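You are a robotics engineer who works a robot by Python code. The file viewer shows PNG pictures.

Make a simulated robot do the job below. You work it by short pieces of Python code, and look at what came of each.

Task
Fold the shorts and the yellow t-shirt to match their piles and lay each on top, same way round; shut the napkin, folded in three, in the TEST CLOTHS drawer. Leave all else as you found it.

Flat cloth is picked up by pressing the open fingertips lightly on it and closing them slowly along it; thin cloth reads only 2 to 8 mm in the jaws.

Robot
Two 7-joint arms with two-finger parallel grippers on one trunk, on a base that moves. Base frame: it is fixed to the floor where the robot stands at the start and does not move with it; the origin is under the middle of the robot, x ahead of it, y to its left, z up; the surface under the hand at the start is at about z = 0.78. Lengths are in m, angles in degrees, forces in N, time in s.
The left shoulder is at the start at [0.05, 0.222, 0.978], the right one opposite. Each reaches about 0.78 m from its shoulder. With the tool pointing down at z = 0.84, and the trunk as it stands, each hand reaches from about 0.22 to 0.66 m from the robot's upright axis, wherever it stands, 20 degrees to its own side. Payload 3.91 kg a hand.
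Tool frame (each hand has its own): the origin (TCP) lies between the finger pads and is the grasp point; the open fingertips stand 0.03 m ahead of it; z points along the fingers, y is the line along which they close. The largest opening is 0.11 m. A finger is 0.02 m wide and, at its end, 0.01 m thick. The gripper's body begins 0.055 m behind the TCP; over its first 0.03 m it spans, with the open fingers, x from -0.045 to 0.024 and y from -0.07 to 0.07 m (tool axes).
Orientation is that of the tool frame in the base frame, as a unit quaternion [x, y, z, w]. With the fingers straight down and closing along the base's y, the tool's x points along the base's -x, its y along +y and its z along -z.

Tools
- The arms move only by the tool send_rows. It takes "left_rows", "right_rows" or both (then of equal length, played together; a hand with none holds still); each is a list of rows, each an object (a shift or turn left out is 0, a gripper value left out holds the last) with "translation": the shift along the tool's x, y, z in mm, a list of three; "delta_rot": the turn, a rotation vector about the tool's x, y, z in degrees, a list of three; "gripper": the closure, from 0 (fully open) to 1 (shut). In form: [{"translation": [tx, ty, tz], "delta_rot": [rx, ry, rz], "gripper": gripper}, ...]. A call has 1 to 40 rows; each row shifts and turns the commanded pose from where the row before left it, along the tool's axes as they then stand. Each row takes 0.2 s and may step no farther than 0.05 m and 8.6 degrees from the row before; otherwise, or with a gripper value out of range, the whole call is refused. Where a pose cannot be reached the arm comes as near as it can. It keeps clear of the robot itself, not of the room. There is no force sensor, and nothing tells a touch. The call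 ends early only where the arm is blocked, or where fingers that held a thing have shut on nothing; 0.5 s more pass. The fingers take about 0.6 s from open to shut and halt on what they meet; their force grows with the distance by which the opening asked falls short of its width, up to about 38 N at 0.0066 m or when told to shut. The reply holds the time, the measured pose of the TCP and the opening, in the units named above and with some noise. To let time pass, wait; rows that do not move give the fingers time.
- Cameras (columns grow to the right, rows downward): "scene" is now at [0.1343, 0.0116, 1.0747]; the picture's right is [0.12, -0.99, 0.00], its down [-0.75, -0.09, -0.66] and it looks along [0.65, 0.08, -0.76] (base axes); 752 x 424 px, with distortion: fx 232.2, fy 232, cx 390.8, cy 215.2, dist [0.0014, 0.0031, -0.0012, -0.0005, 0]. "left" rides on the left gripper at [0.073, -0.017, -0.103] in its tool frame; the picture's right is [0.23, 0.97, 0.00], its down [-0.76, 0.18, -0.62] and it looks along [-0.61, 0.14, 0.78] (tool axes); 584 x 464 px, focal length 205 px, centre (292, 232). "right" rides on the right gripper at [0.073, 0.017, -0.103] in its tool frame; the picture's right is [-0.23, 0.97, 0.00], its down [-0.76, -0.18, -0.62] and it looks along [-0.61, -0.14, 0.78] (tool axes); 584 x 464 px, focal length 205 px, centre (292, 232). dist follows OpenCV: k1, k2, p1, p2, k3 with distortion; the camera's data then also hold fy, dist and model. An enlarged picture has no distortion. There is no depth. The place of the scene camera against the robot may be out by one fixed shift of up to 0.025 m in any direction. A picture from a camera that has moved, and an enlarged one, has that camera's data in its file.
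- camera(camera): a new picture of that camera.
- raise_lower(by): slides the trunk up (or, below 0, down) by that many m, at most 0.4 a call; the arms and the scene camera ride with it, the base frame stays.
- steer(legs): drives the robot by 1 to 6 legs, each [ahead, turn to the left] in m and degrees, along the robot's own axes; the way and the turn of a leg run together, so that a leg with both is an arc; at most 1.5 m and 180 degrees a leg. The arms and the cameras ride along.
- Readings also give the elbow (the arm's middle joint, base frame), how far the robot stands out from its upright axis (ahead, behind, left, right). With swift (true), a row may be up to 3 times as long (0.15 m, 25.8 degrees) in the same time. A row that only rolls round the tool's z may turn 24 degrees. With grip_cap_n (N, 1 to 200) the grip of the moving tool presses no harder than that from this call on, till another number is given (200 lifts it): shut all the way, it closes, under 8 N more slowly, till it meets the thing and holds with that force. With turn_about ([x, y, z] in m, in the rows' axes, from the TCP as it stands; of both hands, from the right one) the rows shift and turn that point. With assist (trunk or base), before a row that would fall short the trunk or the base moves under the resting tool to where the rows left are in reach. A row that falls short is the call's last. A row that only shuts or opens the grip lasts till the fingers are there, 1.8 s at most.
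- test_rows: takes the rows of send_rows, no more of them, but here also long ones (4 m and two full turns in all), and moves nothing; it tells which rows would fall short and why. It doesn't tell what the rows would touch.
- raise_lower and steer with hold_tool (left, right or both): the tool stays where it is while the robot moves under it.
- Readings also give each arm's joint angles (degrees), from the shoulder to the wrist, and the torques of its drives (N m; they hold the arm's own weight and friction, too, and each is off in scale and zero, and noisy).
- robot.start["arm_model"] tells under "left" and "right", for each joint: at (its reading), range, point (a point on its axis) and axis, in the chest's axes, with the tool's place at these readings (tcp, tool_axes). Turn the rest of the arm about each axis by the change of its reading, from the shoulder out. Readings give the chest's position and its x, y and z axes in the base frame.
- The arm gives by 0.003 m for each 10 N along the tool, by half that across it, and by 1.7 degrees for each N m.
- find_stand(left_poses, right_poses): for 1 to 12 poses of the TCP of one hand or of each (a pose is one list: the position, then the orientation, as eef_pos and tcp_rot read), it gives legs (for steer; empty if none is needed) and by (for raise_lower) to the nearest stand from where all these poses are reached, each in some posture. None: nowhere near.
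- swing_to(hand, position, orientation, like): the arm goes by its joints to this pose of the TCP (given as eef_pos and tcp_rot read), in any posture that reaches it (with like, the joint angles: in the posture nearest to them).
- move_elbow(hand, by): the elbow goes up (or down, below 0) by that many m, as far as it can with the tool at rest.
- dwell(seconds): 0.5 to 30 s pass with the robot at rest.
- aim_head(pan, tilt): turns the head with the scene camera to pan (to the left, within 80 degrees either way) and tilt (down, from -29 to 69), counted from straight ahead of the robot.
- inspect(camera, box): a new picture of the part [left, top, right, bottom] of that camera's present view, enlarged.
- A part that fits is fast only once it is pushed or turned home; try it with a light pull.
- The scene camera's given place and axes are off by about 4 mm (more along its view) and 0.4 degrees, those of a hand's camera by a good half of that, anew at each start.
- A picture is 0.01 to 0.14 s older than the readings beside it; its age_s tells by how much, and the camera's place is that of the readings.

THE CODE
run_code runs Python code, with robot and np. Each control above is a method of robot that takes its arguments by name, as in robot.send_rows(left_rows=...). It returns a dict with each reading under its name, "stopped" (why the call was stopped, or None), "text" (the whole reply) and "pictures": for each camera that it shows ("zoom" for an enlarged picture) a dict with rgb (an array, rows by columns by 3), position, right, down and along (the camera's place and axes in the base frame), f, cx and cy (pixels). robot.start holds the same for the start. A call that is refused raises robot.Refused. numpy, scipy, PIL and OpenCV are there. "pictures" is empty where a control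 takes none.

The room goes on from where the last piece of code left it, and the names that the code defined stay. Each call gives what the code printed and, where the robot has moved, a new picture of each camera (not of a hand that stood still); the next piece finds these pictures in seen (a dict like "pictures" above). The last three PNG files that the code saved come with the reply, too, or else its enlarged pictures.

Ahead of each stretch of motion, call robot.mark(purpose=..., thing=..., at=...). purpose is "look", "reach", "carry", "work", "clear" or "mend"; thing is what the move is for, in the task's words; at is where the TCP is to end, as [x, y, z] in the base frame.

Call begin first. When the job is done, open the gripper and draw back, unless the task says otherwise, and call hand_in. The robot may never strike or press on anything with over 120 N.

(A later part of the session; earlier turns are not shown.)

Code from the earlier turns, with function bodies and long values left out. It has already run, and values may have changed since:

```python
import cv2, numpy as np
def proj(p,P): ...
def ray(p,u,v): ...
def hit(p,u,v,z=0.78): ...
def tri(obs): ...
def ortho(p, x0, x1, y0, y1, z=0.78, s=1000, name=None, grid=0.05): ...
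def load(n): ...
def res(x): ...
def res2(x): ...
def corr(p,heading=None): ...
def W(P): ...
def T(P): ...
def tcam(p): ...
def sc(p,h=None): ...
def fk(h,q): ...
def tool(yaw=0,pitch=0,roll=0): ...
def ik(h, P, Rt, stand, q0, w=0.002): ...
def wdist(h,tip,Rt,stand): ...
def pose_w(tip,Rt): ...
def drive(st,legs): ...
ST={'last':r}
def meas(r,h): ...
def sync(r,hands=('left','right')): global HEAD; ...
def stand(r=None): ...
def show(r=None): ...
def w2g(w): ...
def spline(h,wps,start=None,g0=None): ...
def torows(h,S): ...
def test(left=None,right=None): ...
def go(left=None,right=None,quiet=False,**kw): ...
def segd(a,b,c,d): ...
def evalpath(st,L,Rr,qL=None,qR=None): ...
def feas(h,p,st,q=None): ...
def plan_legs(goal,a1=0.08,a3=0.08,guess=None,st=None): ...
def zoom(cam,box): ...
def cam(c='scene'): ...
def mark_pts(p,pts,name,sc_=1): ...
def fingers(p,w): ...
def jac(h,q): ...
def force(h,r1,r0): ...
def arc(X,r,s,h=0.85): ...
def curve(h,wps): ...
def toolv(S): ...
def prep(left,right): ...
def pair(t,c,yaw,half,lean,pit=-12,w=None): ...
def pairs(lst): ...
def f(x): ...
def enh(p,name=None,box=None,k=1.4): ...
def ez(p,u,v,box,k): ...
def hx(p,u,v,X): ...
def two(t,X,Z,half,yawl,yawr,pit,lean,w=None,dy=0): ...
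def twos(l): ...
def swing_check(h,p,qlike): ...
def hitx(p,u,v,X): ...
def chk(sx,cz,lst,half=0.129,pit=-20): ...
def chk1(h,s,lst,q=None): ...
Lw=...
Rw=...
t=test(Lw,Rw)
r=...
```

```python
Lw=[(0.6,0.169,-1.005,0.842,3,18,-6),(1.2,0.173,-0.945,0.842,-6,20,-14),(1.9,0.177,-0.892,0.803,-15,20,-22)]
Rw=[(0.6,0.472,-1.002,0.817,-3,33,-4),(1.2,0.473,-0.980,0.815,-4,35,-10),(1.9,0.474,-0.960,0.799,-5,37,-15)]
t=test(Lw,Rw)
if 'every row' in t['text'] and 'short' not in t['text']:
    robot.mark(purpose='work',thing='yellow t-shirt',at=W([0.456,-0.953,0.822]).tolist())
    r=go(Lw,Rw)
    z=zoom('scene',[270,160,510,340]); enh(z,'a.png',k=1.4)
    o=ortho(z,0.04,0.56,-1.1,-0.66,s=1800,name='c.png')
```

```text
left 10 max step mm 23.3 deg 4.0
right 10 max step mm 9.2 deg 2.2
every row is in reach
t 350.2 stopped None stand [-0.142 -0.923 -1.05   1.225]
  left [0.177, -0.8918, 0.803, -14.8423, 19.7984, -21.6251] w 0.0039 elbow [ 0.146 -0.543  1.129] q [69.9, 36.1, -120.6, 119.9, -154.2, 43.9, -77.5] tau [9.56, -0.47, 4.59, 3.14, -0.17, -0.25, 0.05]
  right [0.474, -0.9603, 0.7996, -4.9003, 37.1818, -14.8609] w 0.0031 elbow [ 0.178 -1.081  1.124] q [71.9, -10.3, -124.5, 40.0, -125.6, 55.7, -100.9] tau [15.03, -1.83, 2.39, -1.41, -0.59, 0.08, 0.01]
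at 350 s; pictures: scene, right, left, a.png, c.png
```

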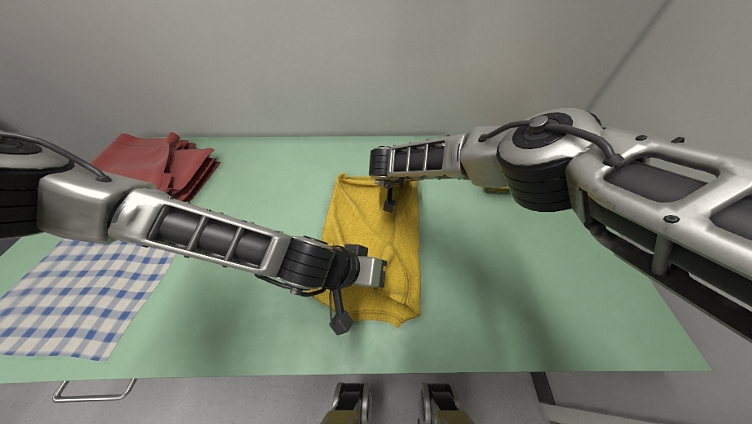

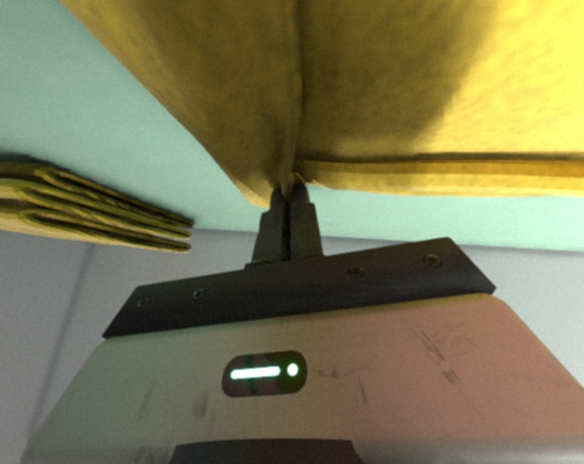

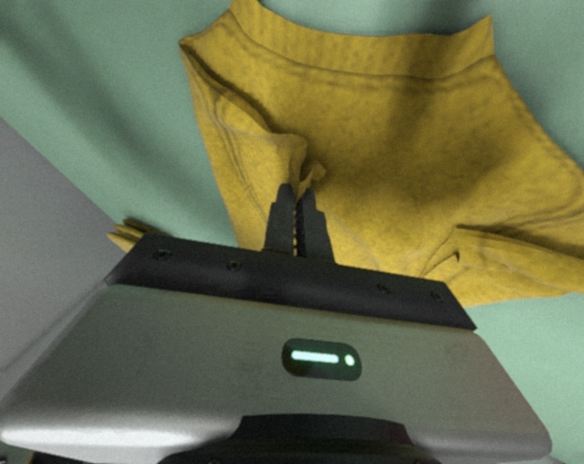

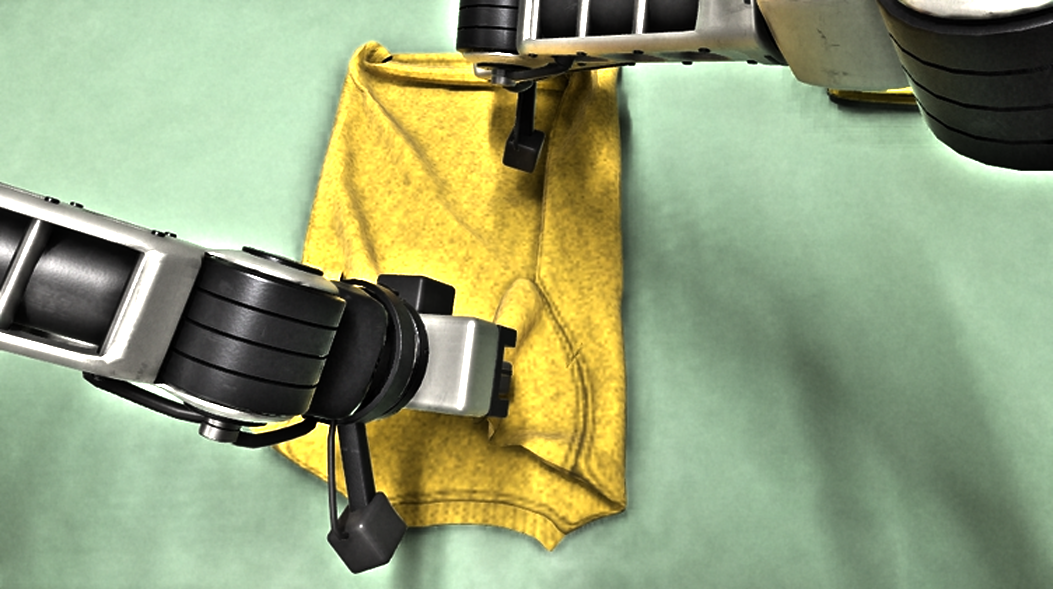

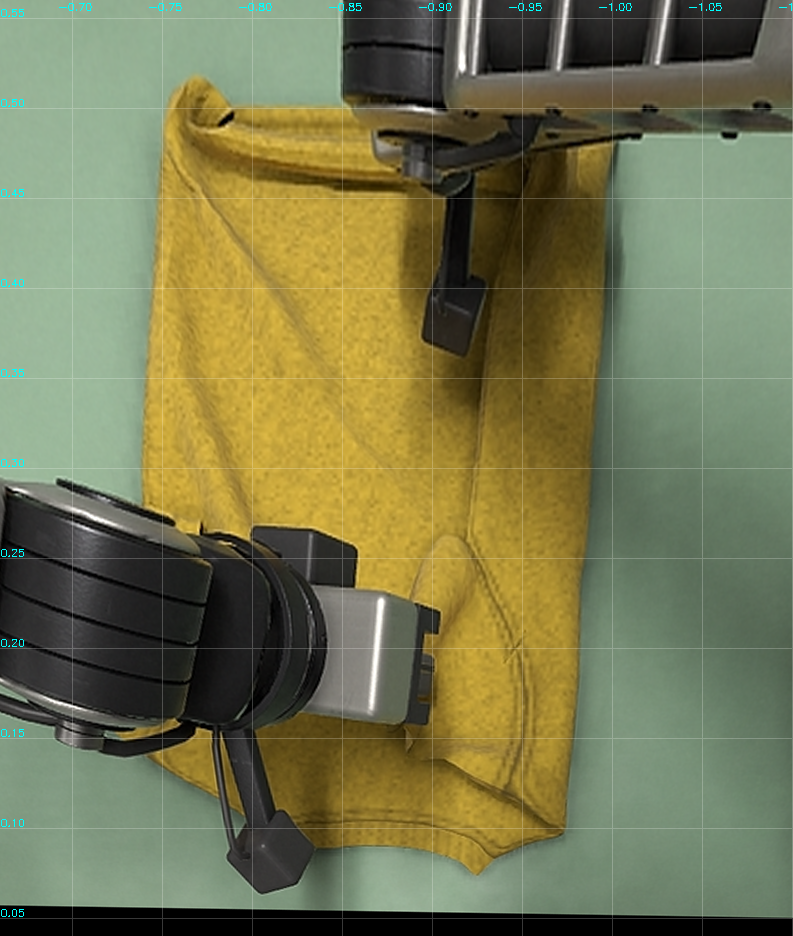

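```python
Lw=[(0.9,0.179,-0.867,0.800,-15,20,-22)]
Rw=[(0.9,0.476,-0.936,0.797,-5,38,-13)]
t=test(Lw,Rw)
if 'every row' in t['text'] and 'short' not in t['text']:
    robot.mark(purpose='work',thing='yellow t-shirt',at=W([0.458,-0.93,0.82]).tolist())
    r=go(Lw,Rw)
    z=zoom('scene',[270,160,510,340])
    o=ortho(z,0.04,0.56,-1.1,-0.66,s=1800,name='c.png')
```

```text
left 5 max step mm 6.5 deg 0.0
right 5 max step mm 6.0 deg 0.6
every row is in reach
t 351.7 stopped None stand [-0.142 -0.923 -1.05   1.225]
  left [0.1788, -0.8668, 0.8001, -14.8508, 19.9769, -22.0926] w 0.0039 elbow [ 0.126 -0.518  1.128] q [67.7, 42.2, -119.0, 120.6, -154.0, 41.2, -82.9] tau [9.12, 0.02, 4.36, 3.02, -0.13, -0.26, 0.13]
  right [0.4753, -0.9355, 0.7977, -5.2794, 38.3507, -12.7017] w 0.0031 elbow [ 0.169 -1.063  1.112] q [68.6, -13.8, -120.4, 33.9, -129.2, 54.9, -101.9] tau [15.56, -2.28, 2.07, -1.26, -0.53, 0.02, 0.02]
at 352 s; pictures: scene, right, left, c.png
```

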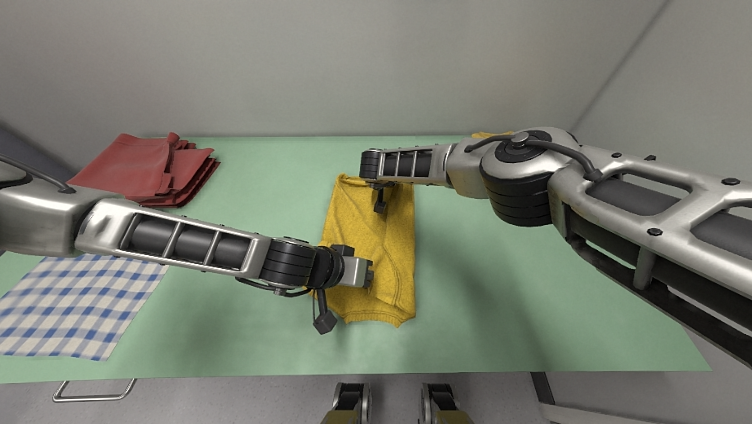

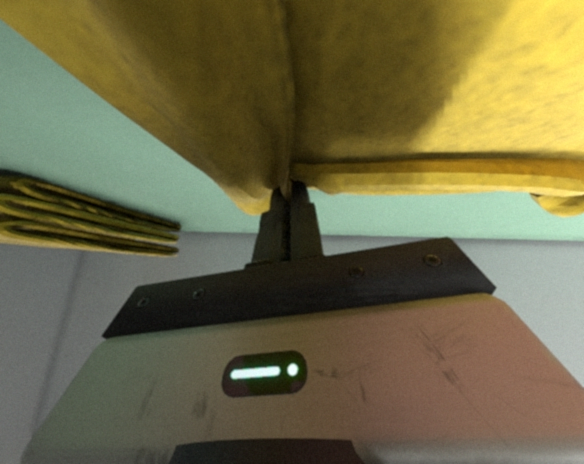

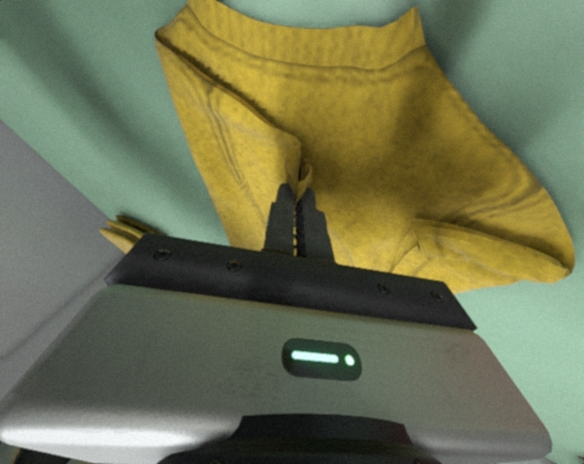

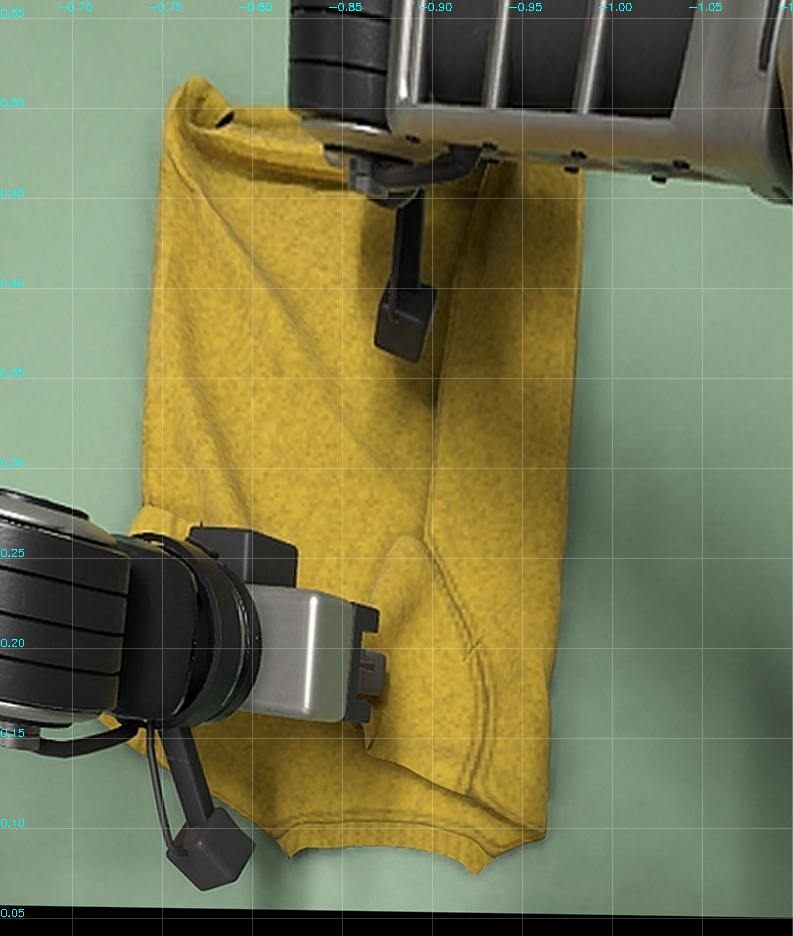

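```python
for hd in (-1,4,7):
    s=[-0.142,-0.923,hd,1.225]; print(s)
    chk1('left',s,[(0.47,-0.763,0.784,-3,32,0),(0.468,-0.868,0.797,-3,38,13)],q=np.array([67,23,-101,58,-126,41,-126.]))
    chk1('right',s,[(0.208,-0.72,0.783,-5,15,-2),(0.208,-0.72,0.783,5,20,0),(0.195,-0.86,0.80,10,20,22)],q=np.array([60,-15,-110,77,-130,77,-75.]))
print(ST['last']['text'][-700:])
```

```text
[-0.142, -0.923, -1, 1.225]
left (0.47, -0.763, 0.784, -3, 32, 0) e 0.0 [66, 27, -101, 66, -135, 42, -117] elb [0.16, -0.59, 1.11] wd 0.513
left (0.468, -0.868, 0.797, -3, 38, 13) e 0.0 [66, 7, -105, 58, -148, 58, -105] elb [0.18, -0.69, 1.1] wd 0.531
right (0.208, -0.72, 0.783, -5, 15, -2) e 2.8 [46, -20, -90, 63, -149, 82, -90] elb [0.1, -1.03, 1.04] wd 0.553
right (0.208, -0.72, 0.783, 5, 20, 0) e 1.3 [43, -20, -90, 64, -157, 80, -98] elb [0.09, -1.03, 1.03] wd 0.532
right (0.195, -0.86, 0.8, 10, 20, 22) e 0.0 [39, 20, -85, 107, -153, 64, -100] elb [0.09, -1.23, 1.01] wd 0.382
[-0.142, -0.923, 4, 1.225]
left (0.47, -0.763, 0.784, -3, 32, 0) e 0.0 [66, 18, -101, 59, -131, 41, -122] elb [0.15, -0.6, 1.11] wd 0.53
left (0.468, -0.868, 0.797, -3, 38, 13) e 0.0 [66, -2, -107, 50, -145, 55, -109] elb [0.16, -0.71, 1.1] wd 0.548
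right (0.208, -0.72, 0.783, -5, 15, -2) e 1.2 [48, -20, -90, 60, -146, 84, -87] elb [0.12, -1.01, 1.04] wd 0.541
right (0.208, -0.72, 0.783, 5, 20, 0) e 0.0 [49, -19, -94, 63, -149, 81, -91] elb [0.12, -1.01, 1.04] wd 0.521
right (0.195, -0.86, 0.8, 10, 20, 22) e 0.0 [45, 25, -91, 110, -154, 62, -89] elb [0.13, -1.24, 1.03] wd 0.368
[-0.142, -0.923, 7, 1.225]
left (0.47, -0.763, 0.784, -3, 32, 0) e 0.0 [66, 13, -101, 54, -128, 40, -127] elb [0.14, -0.61, 1.1] wd 0.54
left (0.468, -0.868, 0.797, -3, 38, 13) e 0.0 [66, -7, -108, 44, -143, 52, -112] elb [0.15, -0.72, 1.1] wd 0.558
right (0.208, -0.72, 0.783, -5, 15, -2) e 0.2 [50, -20, -90, 58, -144, 85, -86] elb [0.13, -0.99, 1.05] wd 0.533
right (0.208, -0.72, 0.783, 5, 20, 0) e 0.0 [50, -16, -95, 66, -148, 82, -88] elb [0.13, -1.01, 1.04] wd 0.513
right (0.195, -0.86, 0.8, 10, 20, 22) e 0.0 [46, 28, -92, 112, -155, 62, -86] elb [0.14, -1.23, 1.03] wd 0.36
8]
right_eef_pos: [0.9626, -0.5691, 0.8207]
right_tcp_rot: [-0.032, 0.939, -0.106, 0.326]
right_gripper_width: 0.0031
right_joint angles: [68.6, -13.8, -120.4, 33.9, -129.2, 54.9, -101.9]
right_joint torques: [15.56, -2.28, 2.07, -1.26, -0.53, 0.02, 0.02]
right_elbow: [0.686, -0.727, 1.112]
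left joints allow a turn about the tool's z of: [110.0, -340.0]
right joints allow a turn about the tool's z of: [280.0, -70.0]
trunk travel left (down, up): [-0.467, 0.015]
robot x, y, heading: [0.365, -0.6133, 3.7]
stands out: [0.62, 0.29, 0.48, 0.29]
chest position: [0.3654, -0.6135, 1.2252]
chest axes: [[0.9977, 0.0684, 0.0], [-0.0684, 0.9977, 0.0001], [0.0, -0.0001, 1.0]]
head pan, tilt: [-0.1, 55.0]
at 352 s; pictures: none, as the robot has not moved
```

```python
Lw=[(0.5,0.182,-0.855,0.803,-15,20,-22,0.03),(1.1,0.186,-0.832,0.85,-12,20,-20,0.036),(1.6,0.225,-0.81,0.885,-8,22,-14,0.036)]
Rw=[(0.5,0.477,-0.924,0.800,-5,38,-13,0.03),(1.1,0.472,-0.912,0.845,-5,37,-11,0.036),(1.6,0.44,-0.95,0.885,-4,33,-6,0.036)]
t=test(Lw,Rw)
if 'every row' in t['text'] and 'short' not in t['text']:
    robot.mark(purpose='clear',thing='yellow t-shirt',at=W([0.425,-0.947,0.91]).tolist())
    r=go(Lw,Rw,quiet=True)
    robot.mark(purpose='reach',thing='yellow t-shirt',at=W([0.455,-0.763,0.81]).tolist())
    r=robot.steer(legs=[[0,7]]); sync(r); show(r)
    Lw=[(1.0,0.33,-0.72,0.895,-4,26,-6,0.036),(1.9,0.445,-0.75,0.865,-3,31,-1,0.036),(2.9,0.466,-0.763,0.822,-3,32,0,0.036)]
    Rw=[(1.0,0.29,-0.92,0.90,0,24,0,0.036),(2.1,0.215,-0.785,0.87,0,18,0,0.036),(2.9,0.207,-0.727,0.825,-2,17,0,0.036)]
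    t=test(Lw,Rw)
    if 'every row' in t['text'] and 'short' not in t['text']:
        r=go(Lw,Rw)
        pl=cam('left'); pr=cam('right')
        ortho(pr,0.10,0.32,-0.84,-0.64,z=0.784,s=3500,name='a.png',grid=0.02)
        ortho(pl,0.38,0.56,-0.88,-0.68,z=0.782,s=3500,name='b.png',grid=0.02)
```

```text
left 8 max step mm 26.7 deg 3.9
right 8 max step mm 32.5 deg 3.2
every row is in reach
t 354.9 stopped None stand [-0.143 -0.923  6.25   1.225]
  left [0.208, -0.7661, 0.8852, -0.9095, 21.9639, -14.0893] w 0.0359 elbow [ 0.056 -0.456  1.189] q [82.0, 51.3, -115.3, 130.5, -138.6, 53.9, -88.4] tau [8.93, -0.06, 5.17, 2.14, -0.19, -0.26, 0.05]
  right [0.4385, -0.8782, 0.8856, 2.9019, 33.0777, -6.1095] w 0.0361 elbow [ 0.227 -1.11   1.191] q [84.9, 4.2, -114.5, 71.7, -124.3, 64.1, -93.9] tau [16.04, 0.02, 4.85, -0.18, -0.45, 0.01, -0.04]
left 15 max step mm 31.0 deg 2.1
right 15 max step mm 35.8 deg 2.8
every row is in reach
t 358.4 stopped None stand [-0.143 -0.923  6.25   1.226]
  left [0.4656, -0.7629, 0.8217, -3.0819, 32.1583, -0.0039] w 0.0359 elbow [ 0.155 -0.597  1.152] q [76.8, 16.9, -113.6, 64.5, -123.5, 39.5, -116.7] tau [15.78, -0.1, 5.16, -0.33, -0.21, -0.19, 0.05]
  right [0.2071, -0.727, 0.8251, -2.0738, 17.1537, 0.0602] w 0.0361 elbow [ 0.176 -0.994  1.136] q [72.2, -19.8, -111.5, 70.2, -118.6, 75.2, -71.3] tau [11.83, -2.55, 4.74, 1.47, -0.32, 0.01, 0.04]
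at 358 s; pictures: scene, right, left, a.png, b.png
```

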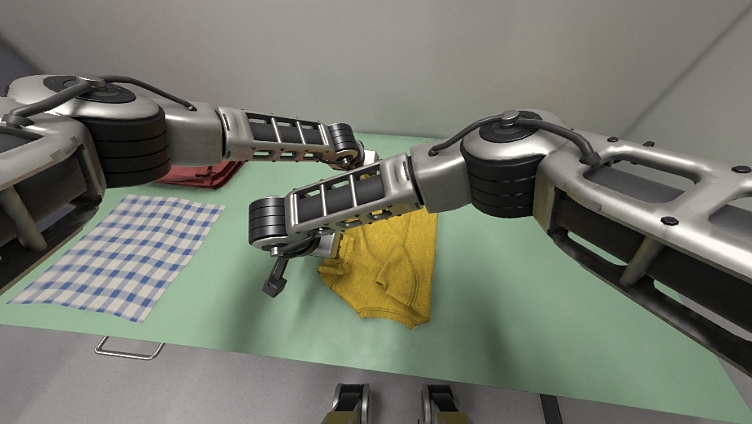

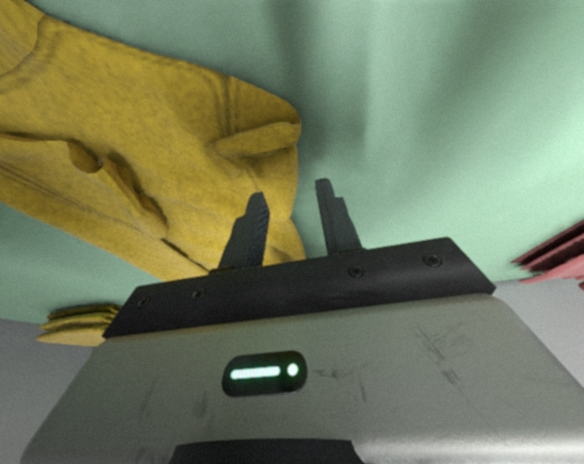

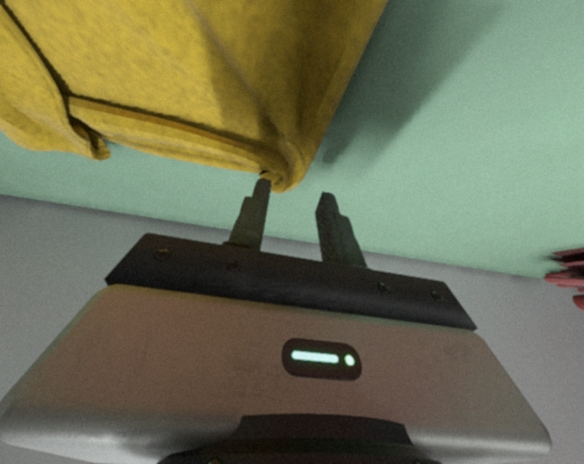

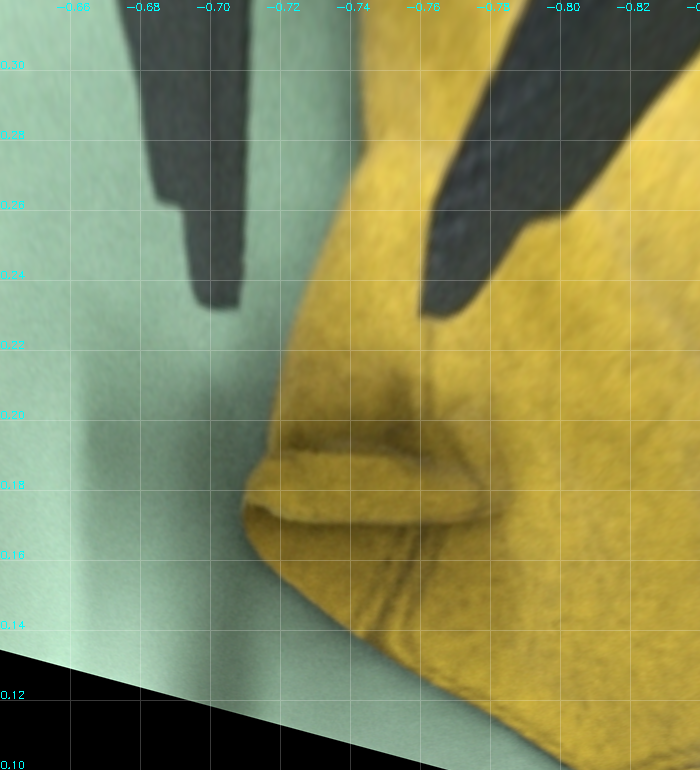

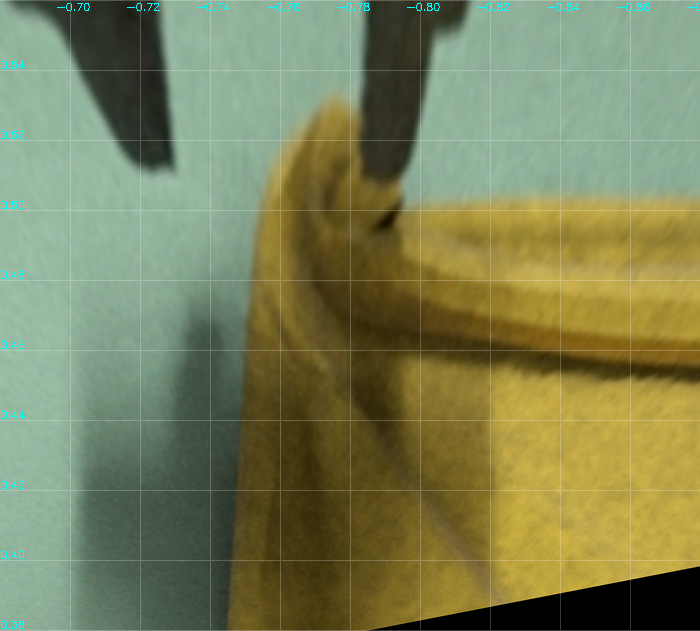

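```python
Lw=[(0.7,0.468,-0.7635,0.794,-3,32,-1,0.036),(1.1,0.468,-0.7635,0.7845,-3,32,-1,0.036),(2.4,0.467,-0.7795,0.7845,-3,32,-1,0.0),(2.7,0.467,-0.780,0.785,-3,32,-1,0.0),(3.3,0.467,-0.790,0.806,-3,33,0,0.0)]
Rw=[(0.7,0.205,-0.730,0.792,-4,17,-2,0.036),(1.1,0.205,-0.730,0.7828,-4,17,-2,0.036),(2.4,0.204,-0.746,0.7828,-4,17,-2,0.0),(2.7,0.204,-0.7465,0.7833,-4,17,-2,0.0),(3.3,0.203,-0.757,0.810,-3,17,0,0.0)]
t=test(Lw,Rw)
if 'every row' in t['text'] and 'short' not in t['text']:
    robot.mark(purpose='reach',thing='yellow t-shirt',at=W([0.452,-0.78,0.81]).tolist())
    r=go(Lw,Rw)
    if 0.0015<r['left_gripper_width']<0.01 and 0.0025<r['right_gripper_width']<0.012 and not r['stopped']:
        Lw=[(0.6,0.466,-0.803,0.813,-3,34,4),(1.2,0.465,-0.822,0.812,-4,36,9),(1.8,0.464,-0.842,0.799,-5,38,13)]
        Rw=[(0.6,0.202,-0.780,0.825,0,18,6),(1.2,0.200,-0.810,0.823,3,19,14),(1.8,0.198,-0.838,0.805,5,20,20)]
        t=test(Lw,Rw)
        if 'every row' in t['text'] and 'short' not in t['text']:
            robot.mark(purpose='work',thing='yellow t-shirt',at=W([0.446,-0.848,0.822]).tolist())
            r=go(Lw,Rw)
            z=zoom('scene',[300,165,540,345]); enh(z,'a.png',k=1.4)
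            o=ortho(z,0.04,0.56,-1.1,-0.66,s=1800,name='c.png')
```

```text
left 17 max step mm 10.2 deg 0.6
right 17 max step mm 12.9 deg 1.1
every row is in reach
t 362.3 stopped None stand [-0.143 -0.923  6.25   1.225]
  left [0.4675, -0.7898, 0.8065, -2.8623, 32.9911, -0.0811] w 0.0039 elbow [ 0.159 -0.622  1.138] q [74.4, 12.2, -113.5, 60.1, -126.0, 39.2, -113.9] tau [15.44, -1.2, 4.86, -0.62, -0.13, -0.26, 0.04]
  right [0.2035, -0.7574, 0.8107, -2.903, 17.0211, -0.0447] w 0.0044 elbow [ 0.185 -1.021  1.12 ] q [69.6, -13.8, -110.8, 77.2, -123.5, 76.8, -68.7] tau [11.27, -3.58, 5.33, 1.28, -0.14, 0.2, -0.02]
left 9 max step mm 10.3 deg 2.0
right 9 max step mm 14.6 deg 3.0
every row is in reach
t 364.7 stopped None stand [-0.143 -0.923  6.25   1.226]
  left [0.4641, -0.8417, 0.7996, -5.0053, 38.1538, 12.9673] w 0.0039 elbow [ 0.165 -0.687  1.125] q [72.2, -0.7, -118.6, 54.5, -138.8, 49.2, -105.1] tau [15.23, -1.3, 4.29, -0.5, -0.36, 0.0, 0.02]
  right [0.1978, -0.8385, 0.8053, 4.9175, 19.8771, 19.9151] w 0.0042 elbow [ 0.207 -1.169  1.114] q [69.3, 14.9, -116.5, 108.7, -150.3, 58.6, -57.3] tau [10.99, -1.17, 4.89, 2.61, -0.23, -0.12, -0.05]
at 365 s; pictures: scene, right, left, a.png, c.png
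```

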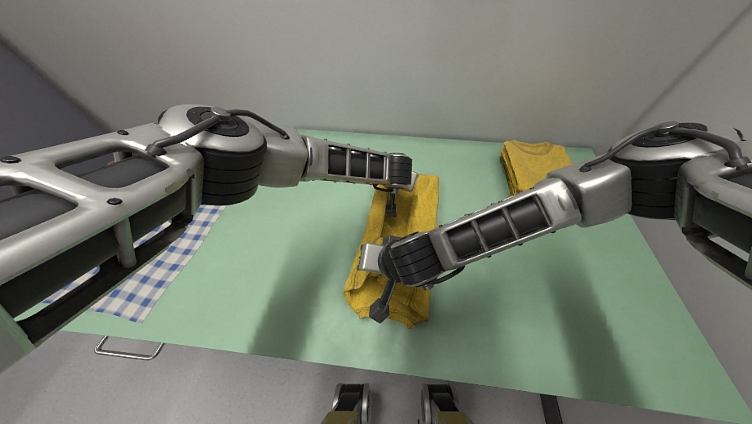

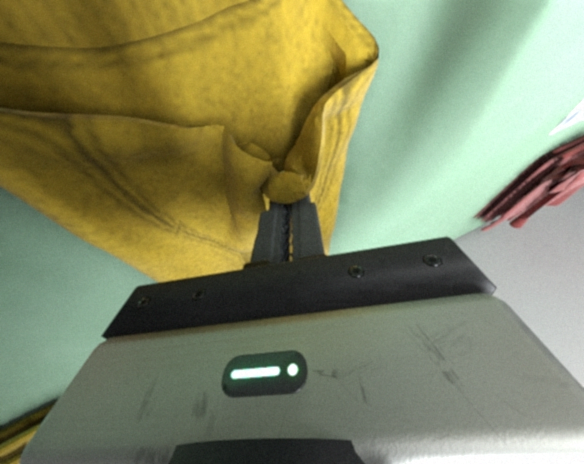

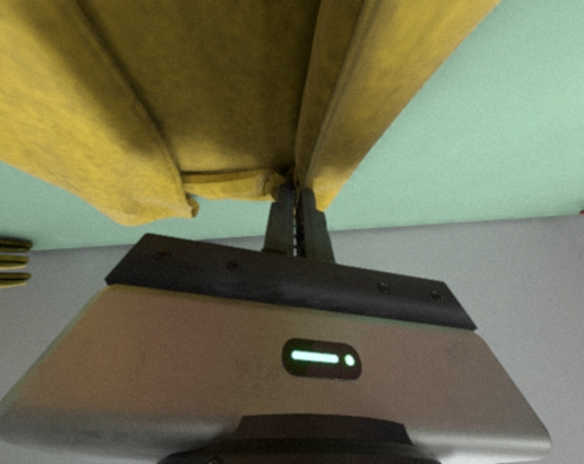

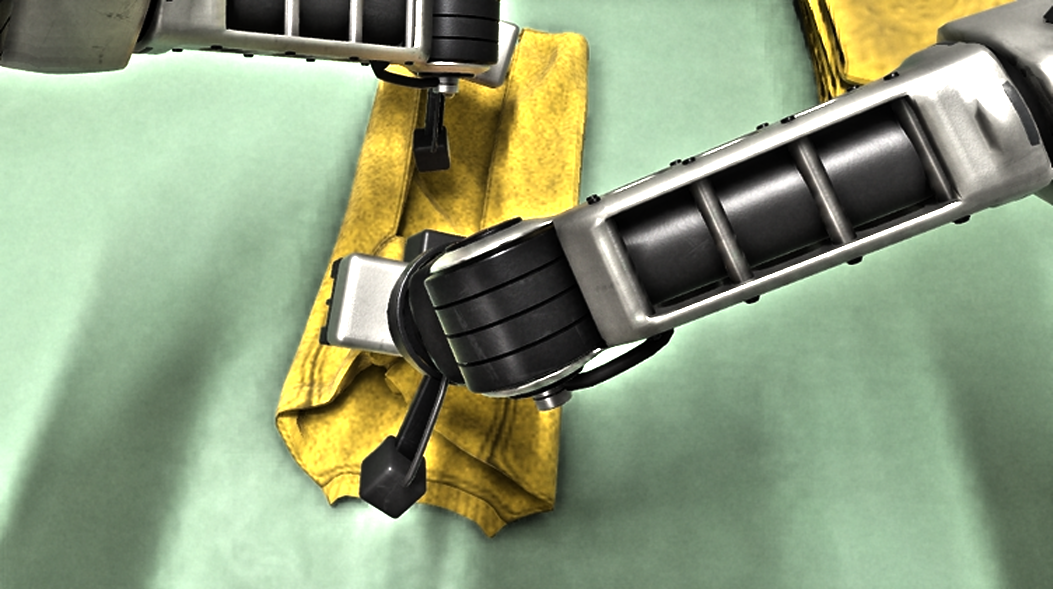

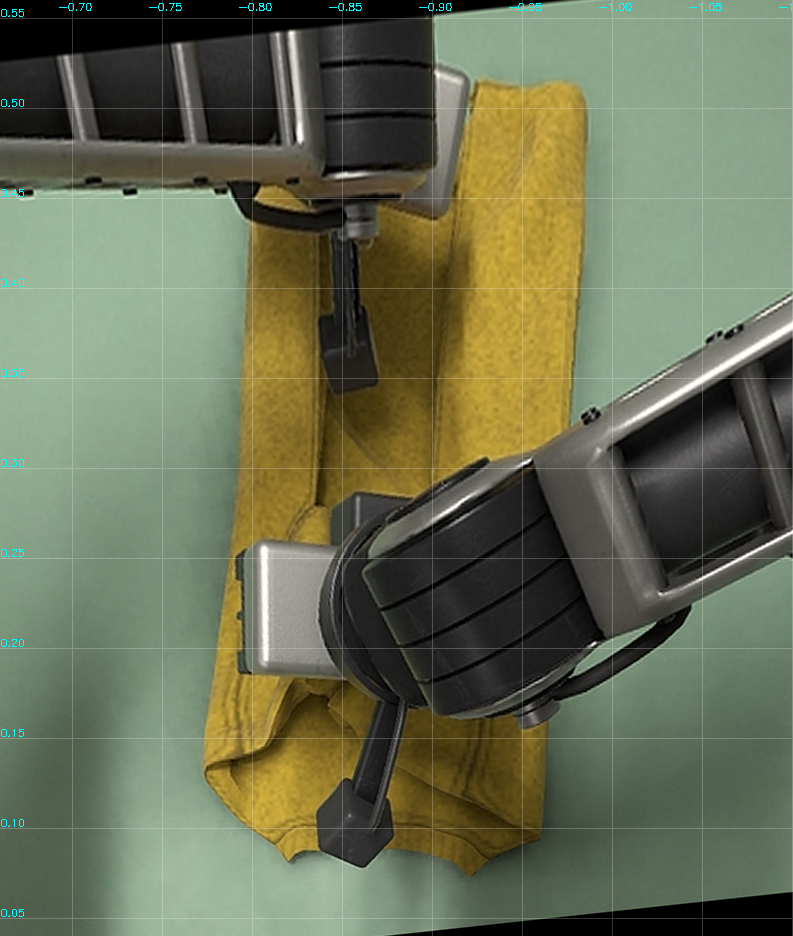

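```python
Lw=[(0.9,0.463,-0.859,0.797,-5,38,14)]
Rw=[(0.9,0.201,-0.860,0.803,5,20,22)]
t=test(Lw,Rw)
if 'every row' in t['text'] and 'short' not in t['text']:
    robot.mark(purpose='work',thing='yellow t-shirt',at=W([0.445,-0.865,0.82]).tolist())
    r=go(Lw,Rw)
    z=zoom('scene',[300,165,540,345])
    o=ortho(z,0.04,0.56,-1.1,-0.66,s=1800,name='c.png')
```

```text
left 5 max step mm 4.5 deg 0.3
right 5 max step mm 6.0 deg 0.5
every row is in reach
t 366.3 stopped None stand [-0.143 -0.923  6.25   1.226]
  left [0.4632, -0.8583, 0.7972, -4.9478, 37.9406, 13.9103] w 0.0039 elbow [ 0.163 -0.706  1.121] q [71.1, -4.2, -118.6, 50.7, -137.9, 50.2, -106.2] tau [14.83, -2.12, 4.22, -0.39, -0.42, -0.02, 0.09]
  right [0.201, -0.8598, 0.8033, 4.8744, 19.9956, 22.0544] w 0.0042 elbow [ 0.203 -1.197  1.114] q [68.9, 20.4, -117.4, 111.5, -154.1, 55.3, -57.0] tau [10.25, -0.72, 4.8, 2.71, -0.4, -0.05, 0.07]
at 366 s; pictures: scene, right, left, c.png
```

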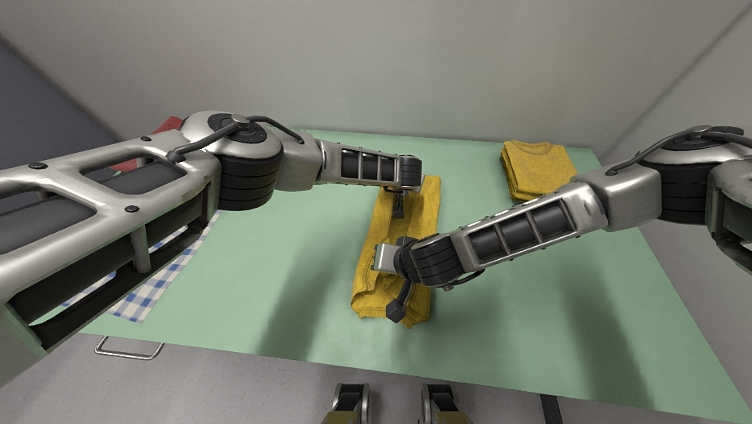

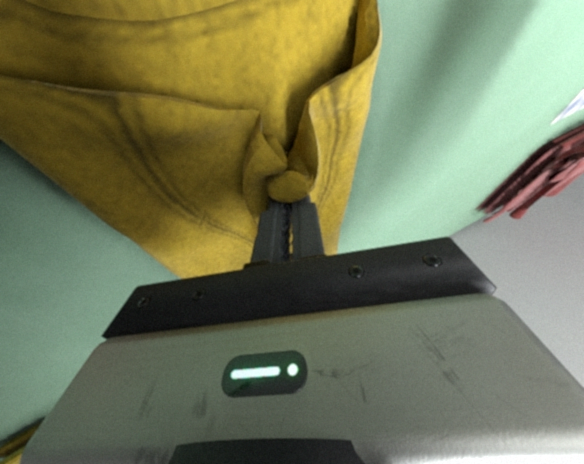

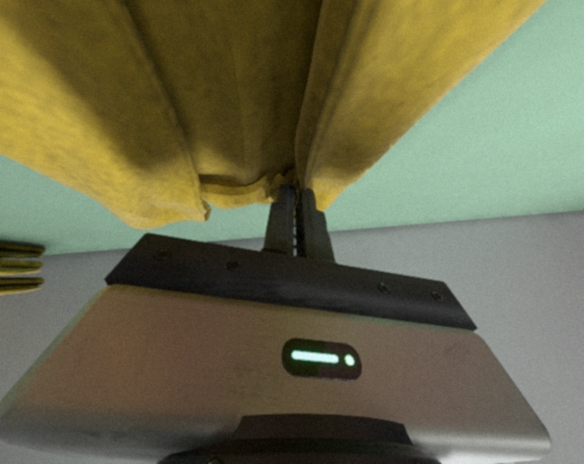

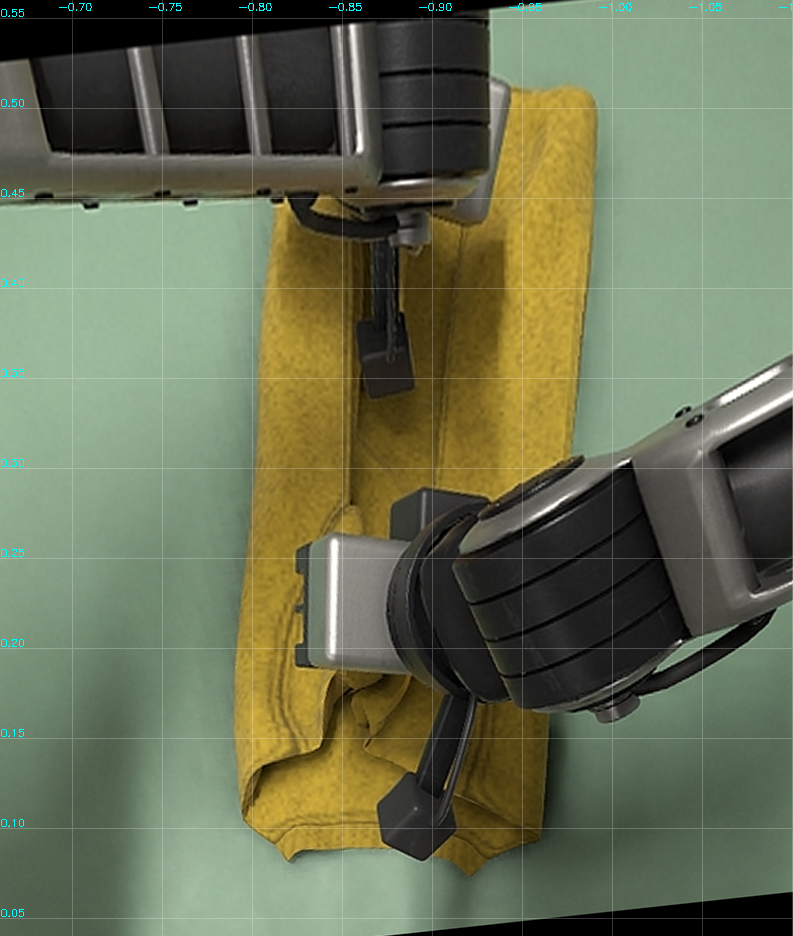

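```python
Lw=[(0.5,0.462,-0.871,0.800,-5,38,14,0.03),(1.1,0.458,-0.880,0.845,-5,37,12,0.036),(2.2,0.43,-0.815,0.91,22,22,-4,0.036)]
Rw=[(0.5,0.199,-0.872,0.805,5,20,22,0.03),(1.1,0.200,-0.892,0.85,3,20,20,0.036),(2.2,0.30,-1.00,0.91,-22,16,14,0.036)]
t=test(Lw,Rw)
if 'every row' in t['text'] and 'short' not in t['text']:
    robot.mark(purpose='clear',thing='yellow t-shirt',at=W([0.42,-0.815,0.935]).tolist())
    r=go(Lw,Rw)
    z=zoom('scene',[300,165,540,345]); enh(z,'a.png',k=1.4)
    o=ortho(z,0.04,0.56,-1.1,-0.66,s=1800,name='c.png')
```

```text
left 12 max step mm 19.2 deg 7.4
right 12 max step mm 31.0 deg 5.1
every row is in reach
t 369.3 stopped None stand [-0.143 -0.923  6.25   1.225]
  left [0.4303, -0.8147, 0.9105, 22.0404, 22.0334, -4.1106] w 0.0369 elbow [ 0.169 -0.618  1.189] q [83.7, 12.9, -102.3, 72.5, -114.1, 67.2, -95.6] tau [14.9, -1.26, 5.42, -0.43, -0.34, -0.16, 0.04]
  right [0.3004, -1.0008, 0.9103, -22.1213, 15.7908, 14.034] w 0.0354 elbow [ 0.186 -1.295  1.212] q [88.6, 41.4, -111.2, 118.7, -123.6, 64.4, -61.9] tau [11.26, -0.6, 5.15, 1.15, -0.37, -0.05, 0.01]
at 369 s; pictures: scene, right, left, a.png, c.png
```

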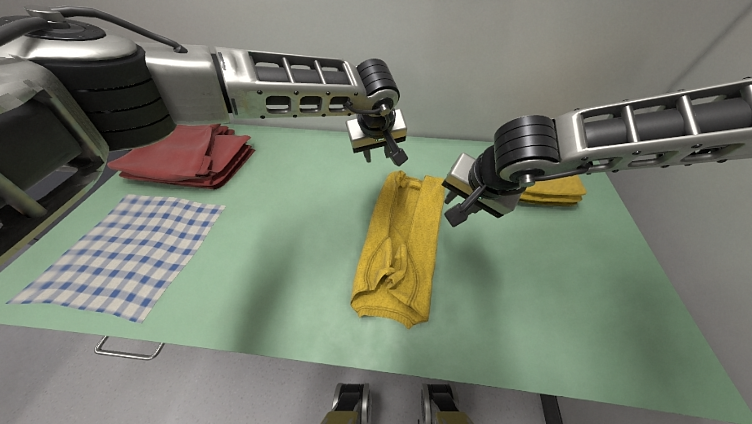

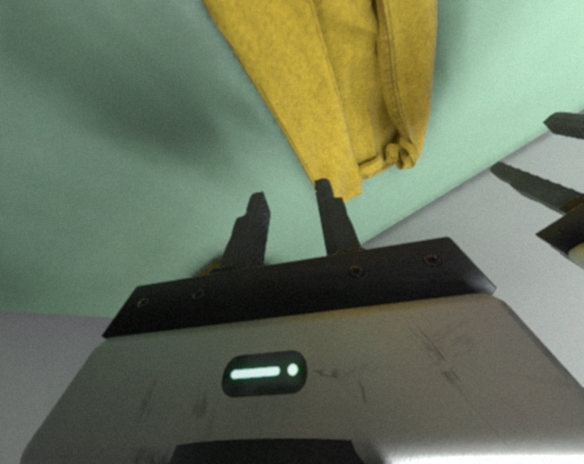

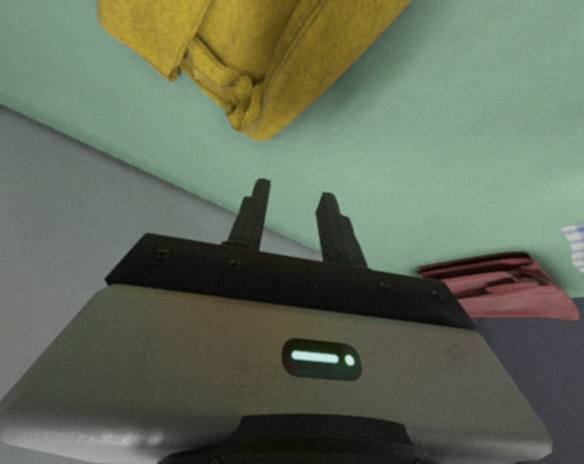

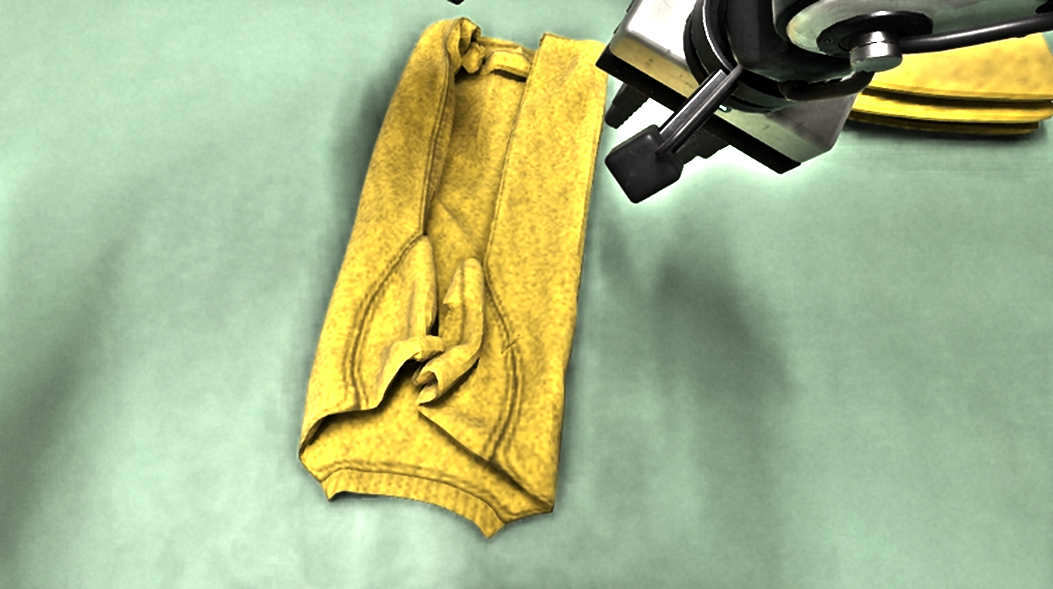

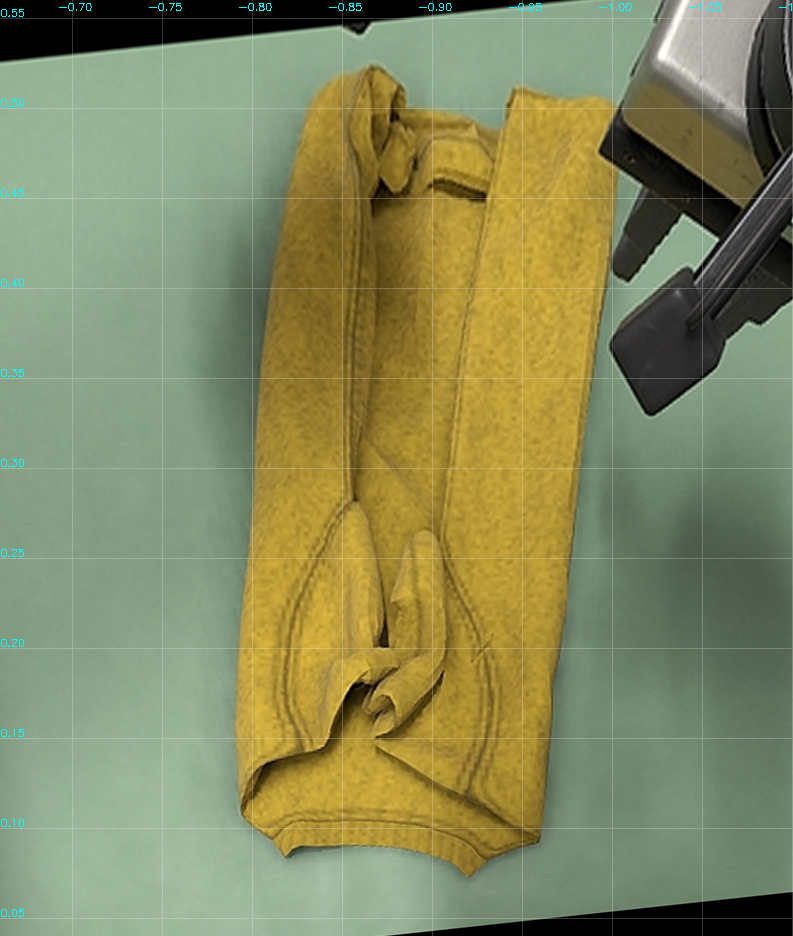

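```python
zs=zoom('scene',[375,160,450,202]); enh(zs,'a.png',k=1.2)
zl=zoom('left',[140,20,310,155]); enh(zl,'b.png',k=1.5)
zr=zoom('right',[310,80,450,200]); enh(zr,'c.png',k=1.5)
print(zs['rgb'].shape,zl['rgb'].shape,zr['rgb'].shape)
```

```text
(421, 752, 3) (464, 584, 3) (464, 584, 3)
at 369 s; pictures: a.png, b.png, c.png
```

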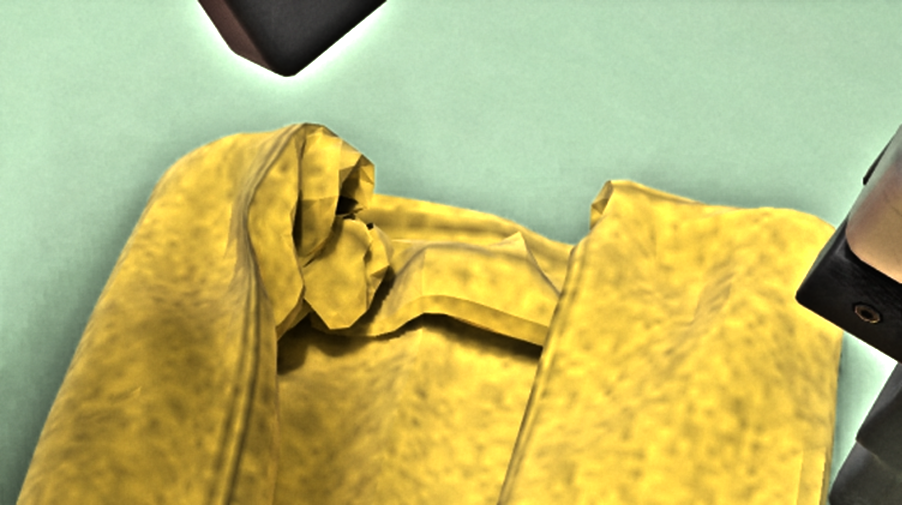

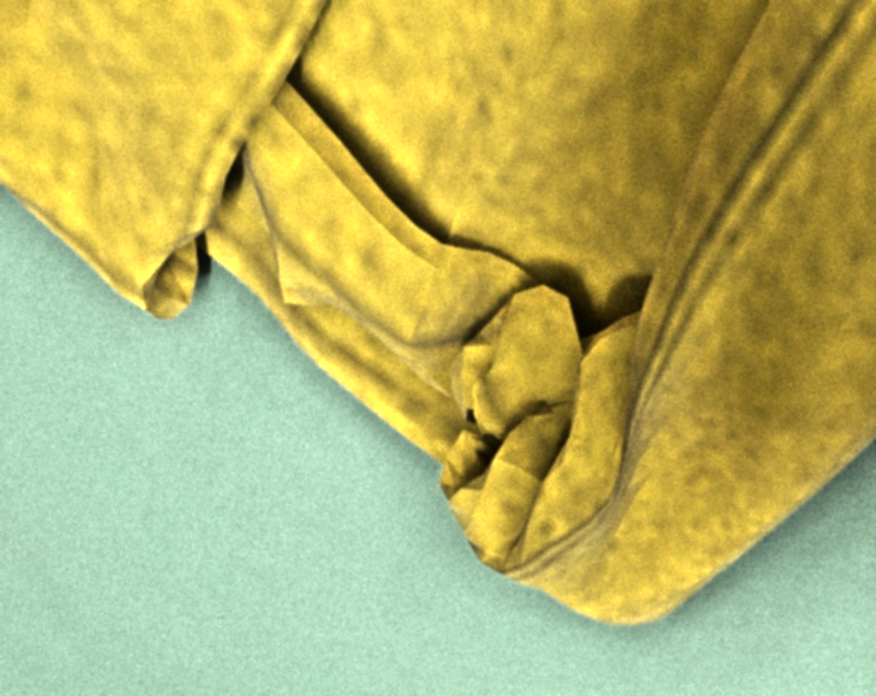

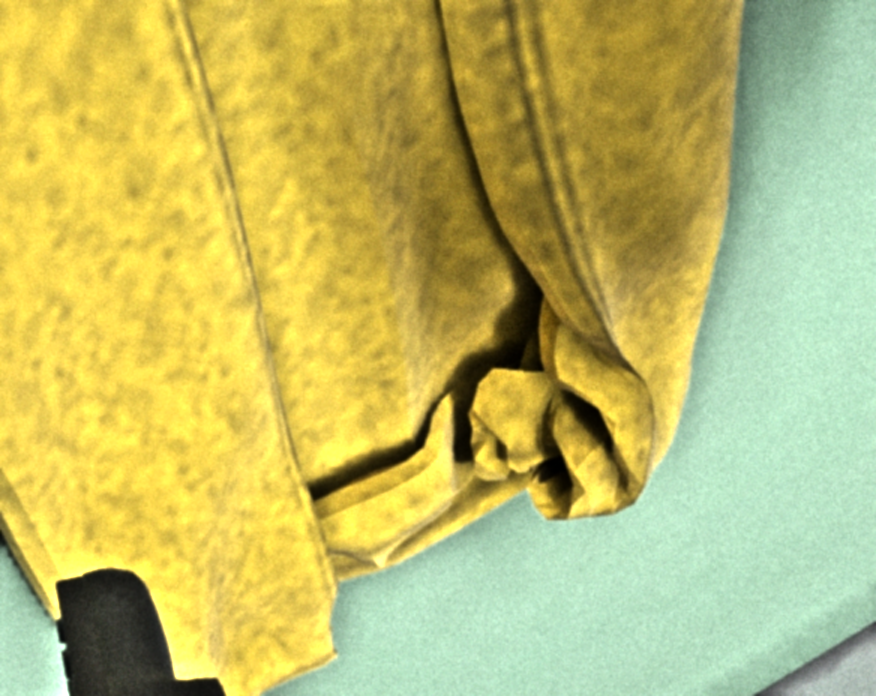

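```python
print('knot top',tri([(zs,310/1.2,126/1.2),(zl,508/1.5,572/1.5),(zr,622/1.5,513/1.5)]))
print('knot near',tri([(zs,338/1.2,328/1.2),(zl,543/1.5,286/1.5),(zr,495/1.5,369/1.5)]))
print('pleat peak',tri([(zs,520/1.2,233/1.2),(zl,285/1.5,302/1.5),(zr,382/1.5,566/1.5)]))
print('r corner',tri([(zs,610/1.2,182/1.2),(zl,163/1.5,317/1.5),(zr,336/1.5,657/1.5)]))
z2=zoom('scene',[340,230,440,330]); enh(z2,'a.png',k=1.5)
zp=zoom('scene',[490,135,600,215]); enh(zp,'b.png',k=1.3)
```

```text
knot top (array([ 0.482, -0.868,  0.82 ]), [array([-5. , -0.9]), array([-8.4, -1.6]), array([ 0.6, -3.9])])
knot near (array([ 0.44 , -0.88 ,  0.796]), [array([-1.5, -2.2]), array([ 7.7, -3.8]), array([-2.8,  6.2])])
pleat peak (array([ 0.475, -0.921,  0.795]), [array([-5.3, -1.1]), array([-1.2, -3.1]), array([-1.9,  2. ])])
r corner (array([ 0.496, -0.942,  0.795]), [array([-6.5, -1.8]), array([-7.1, -1.5]), array([-2.3, -1.8])])
at 369 s; pictures: a.png, b.png
```

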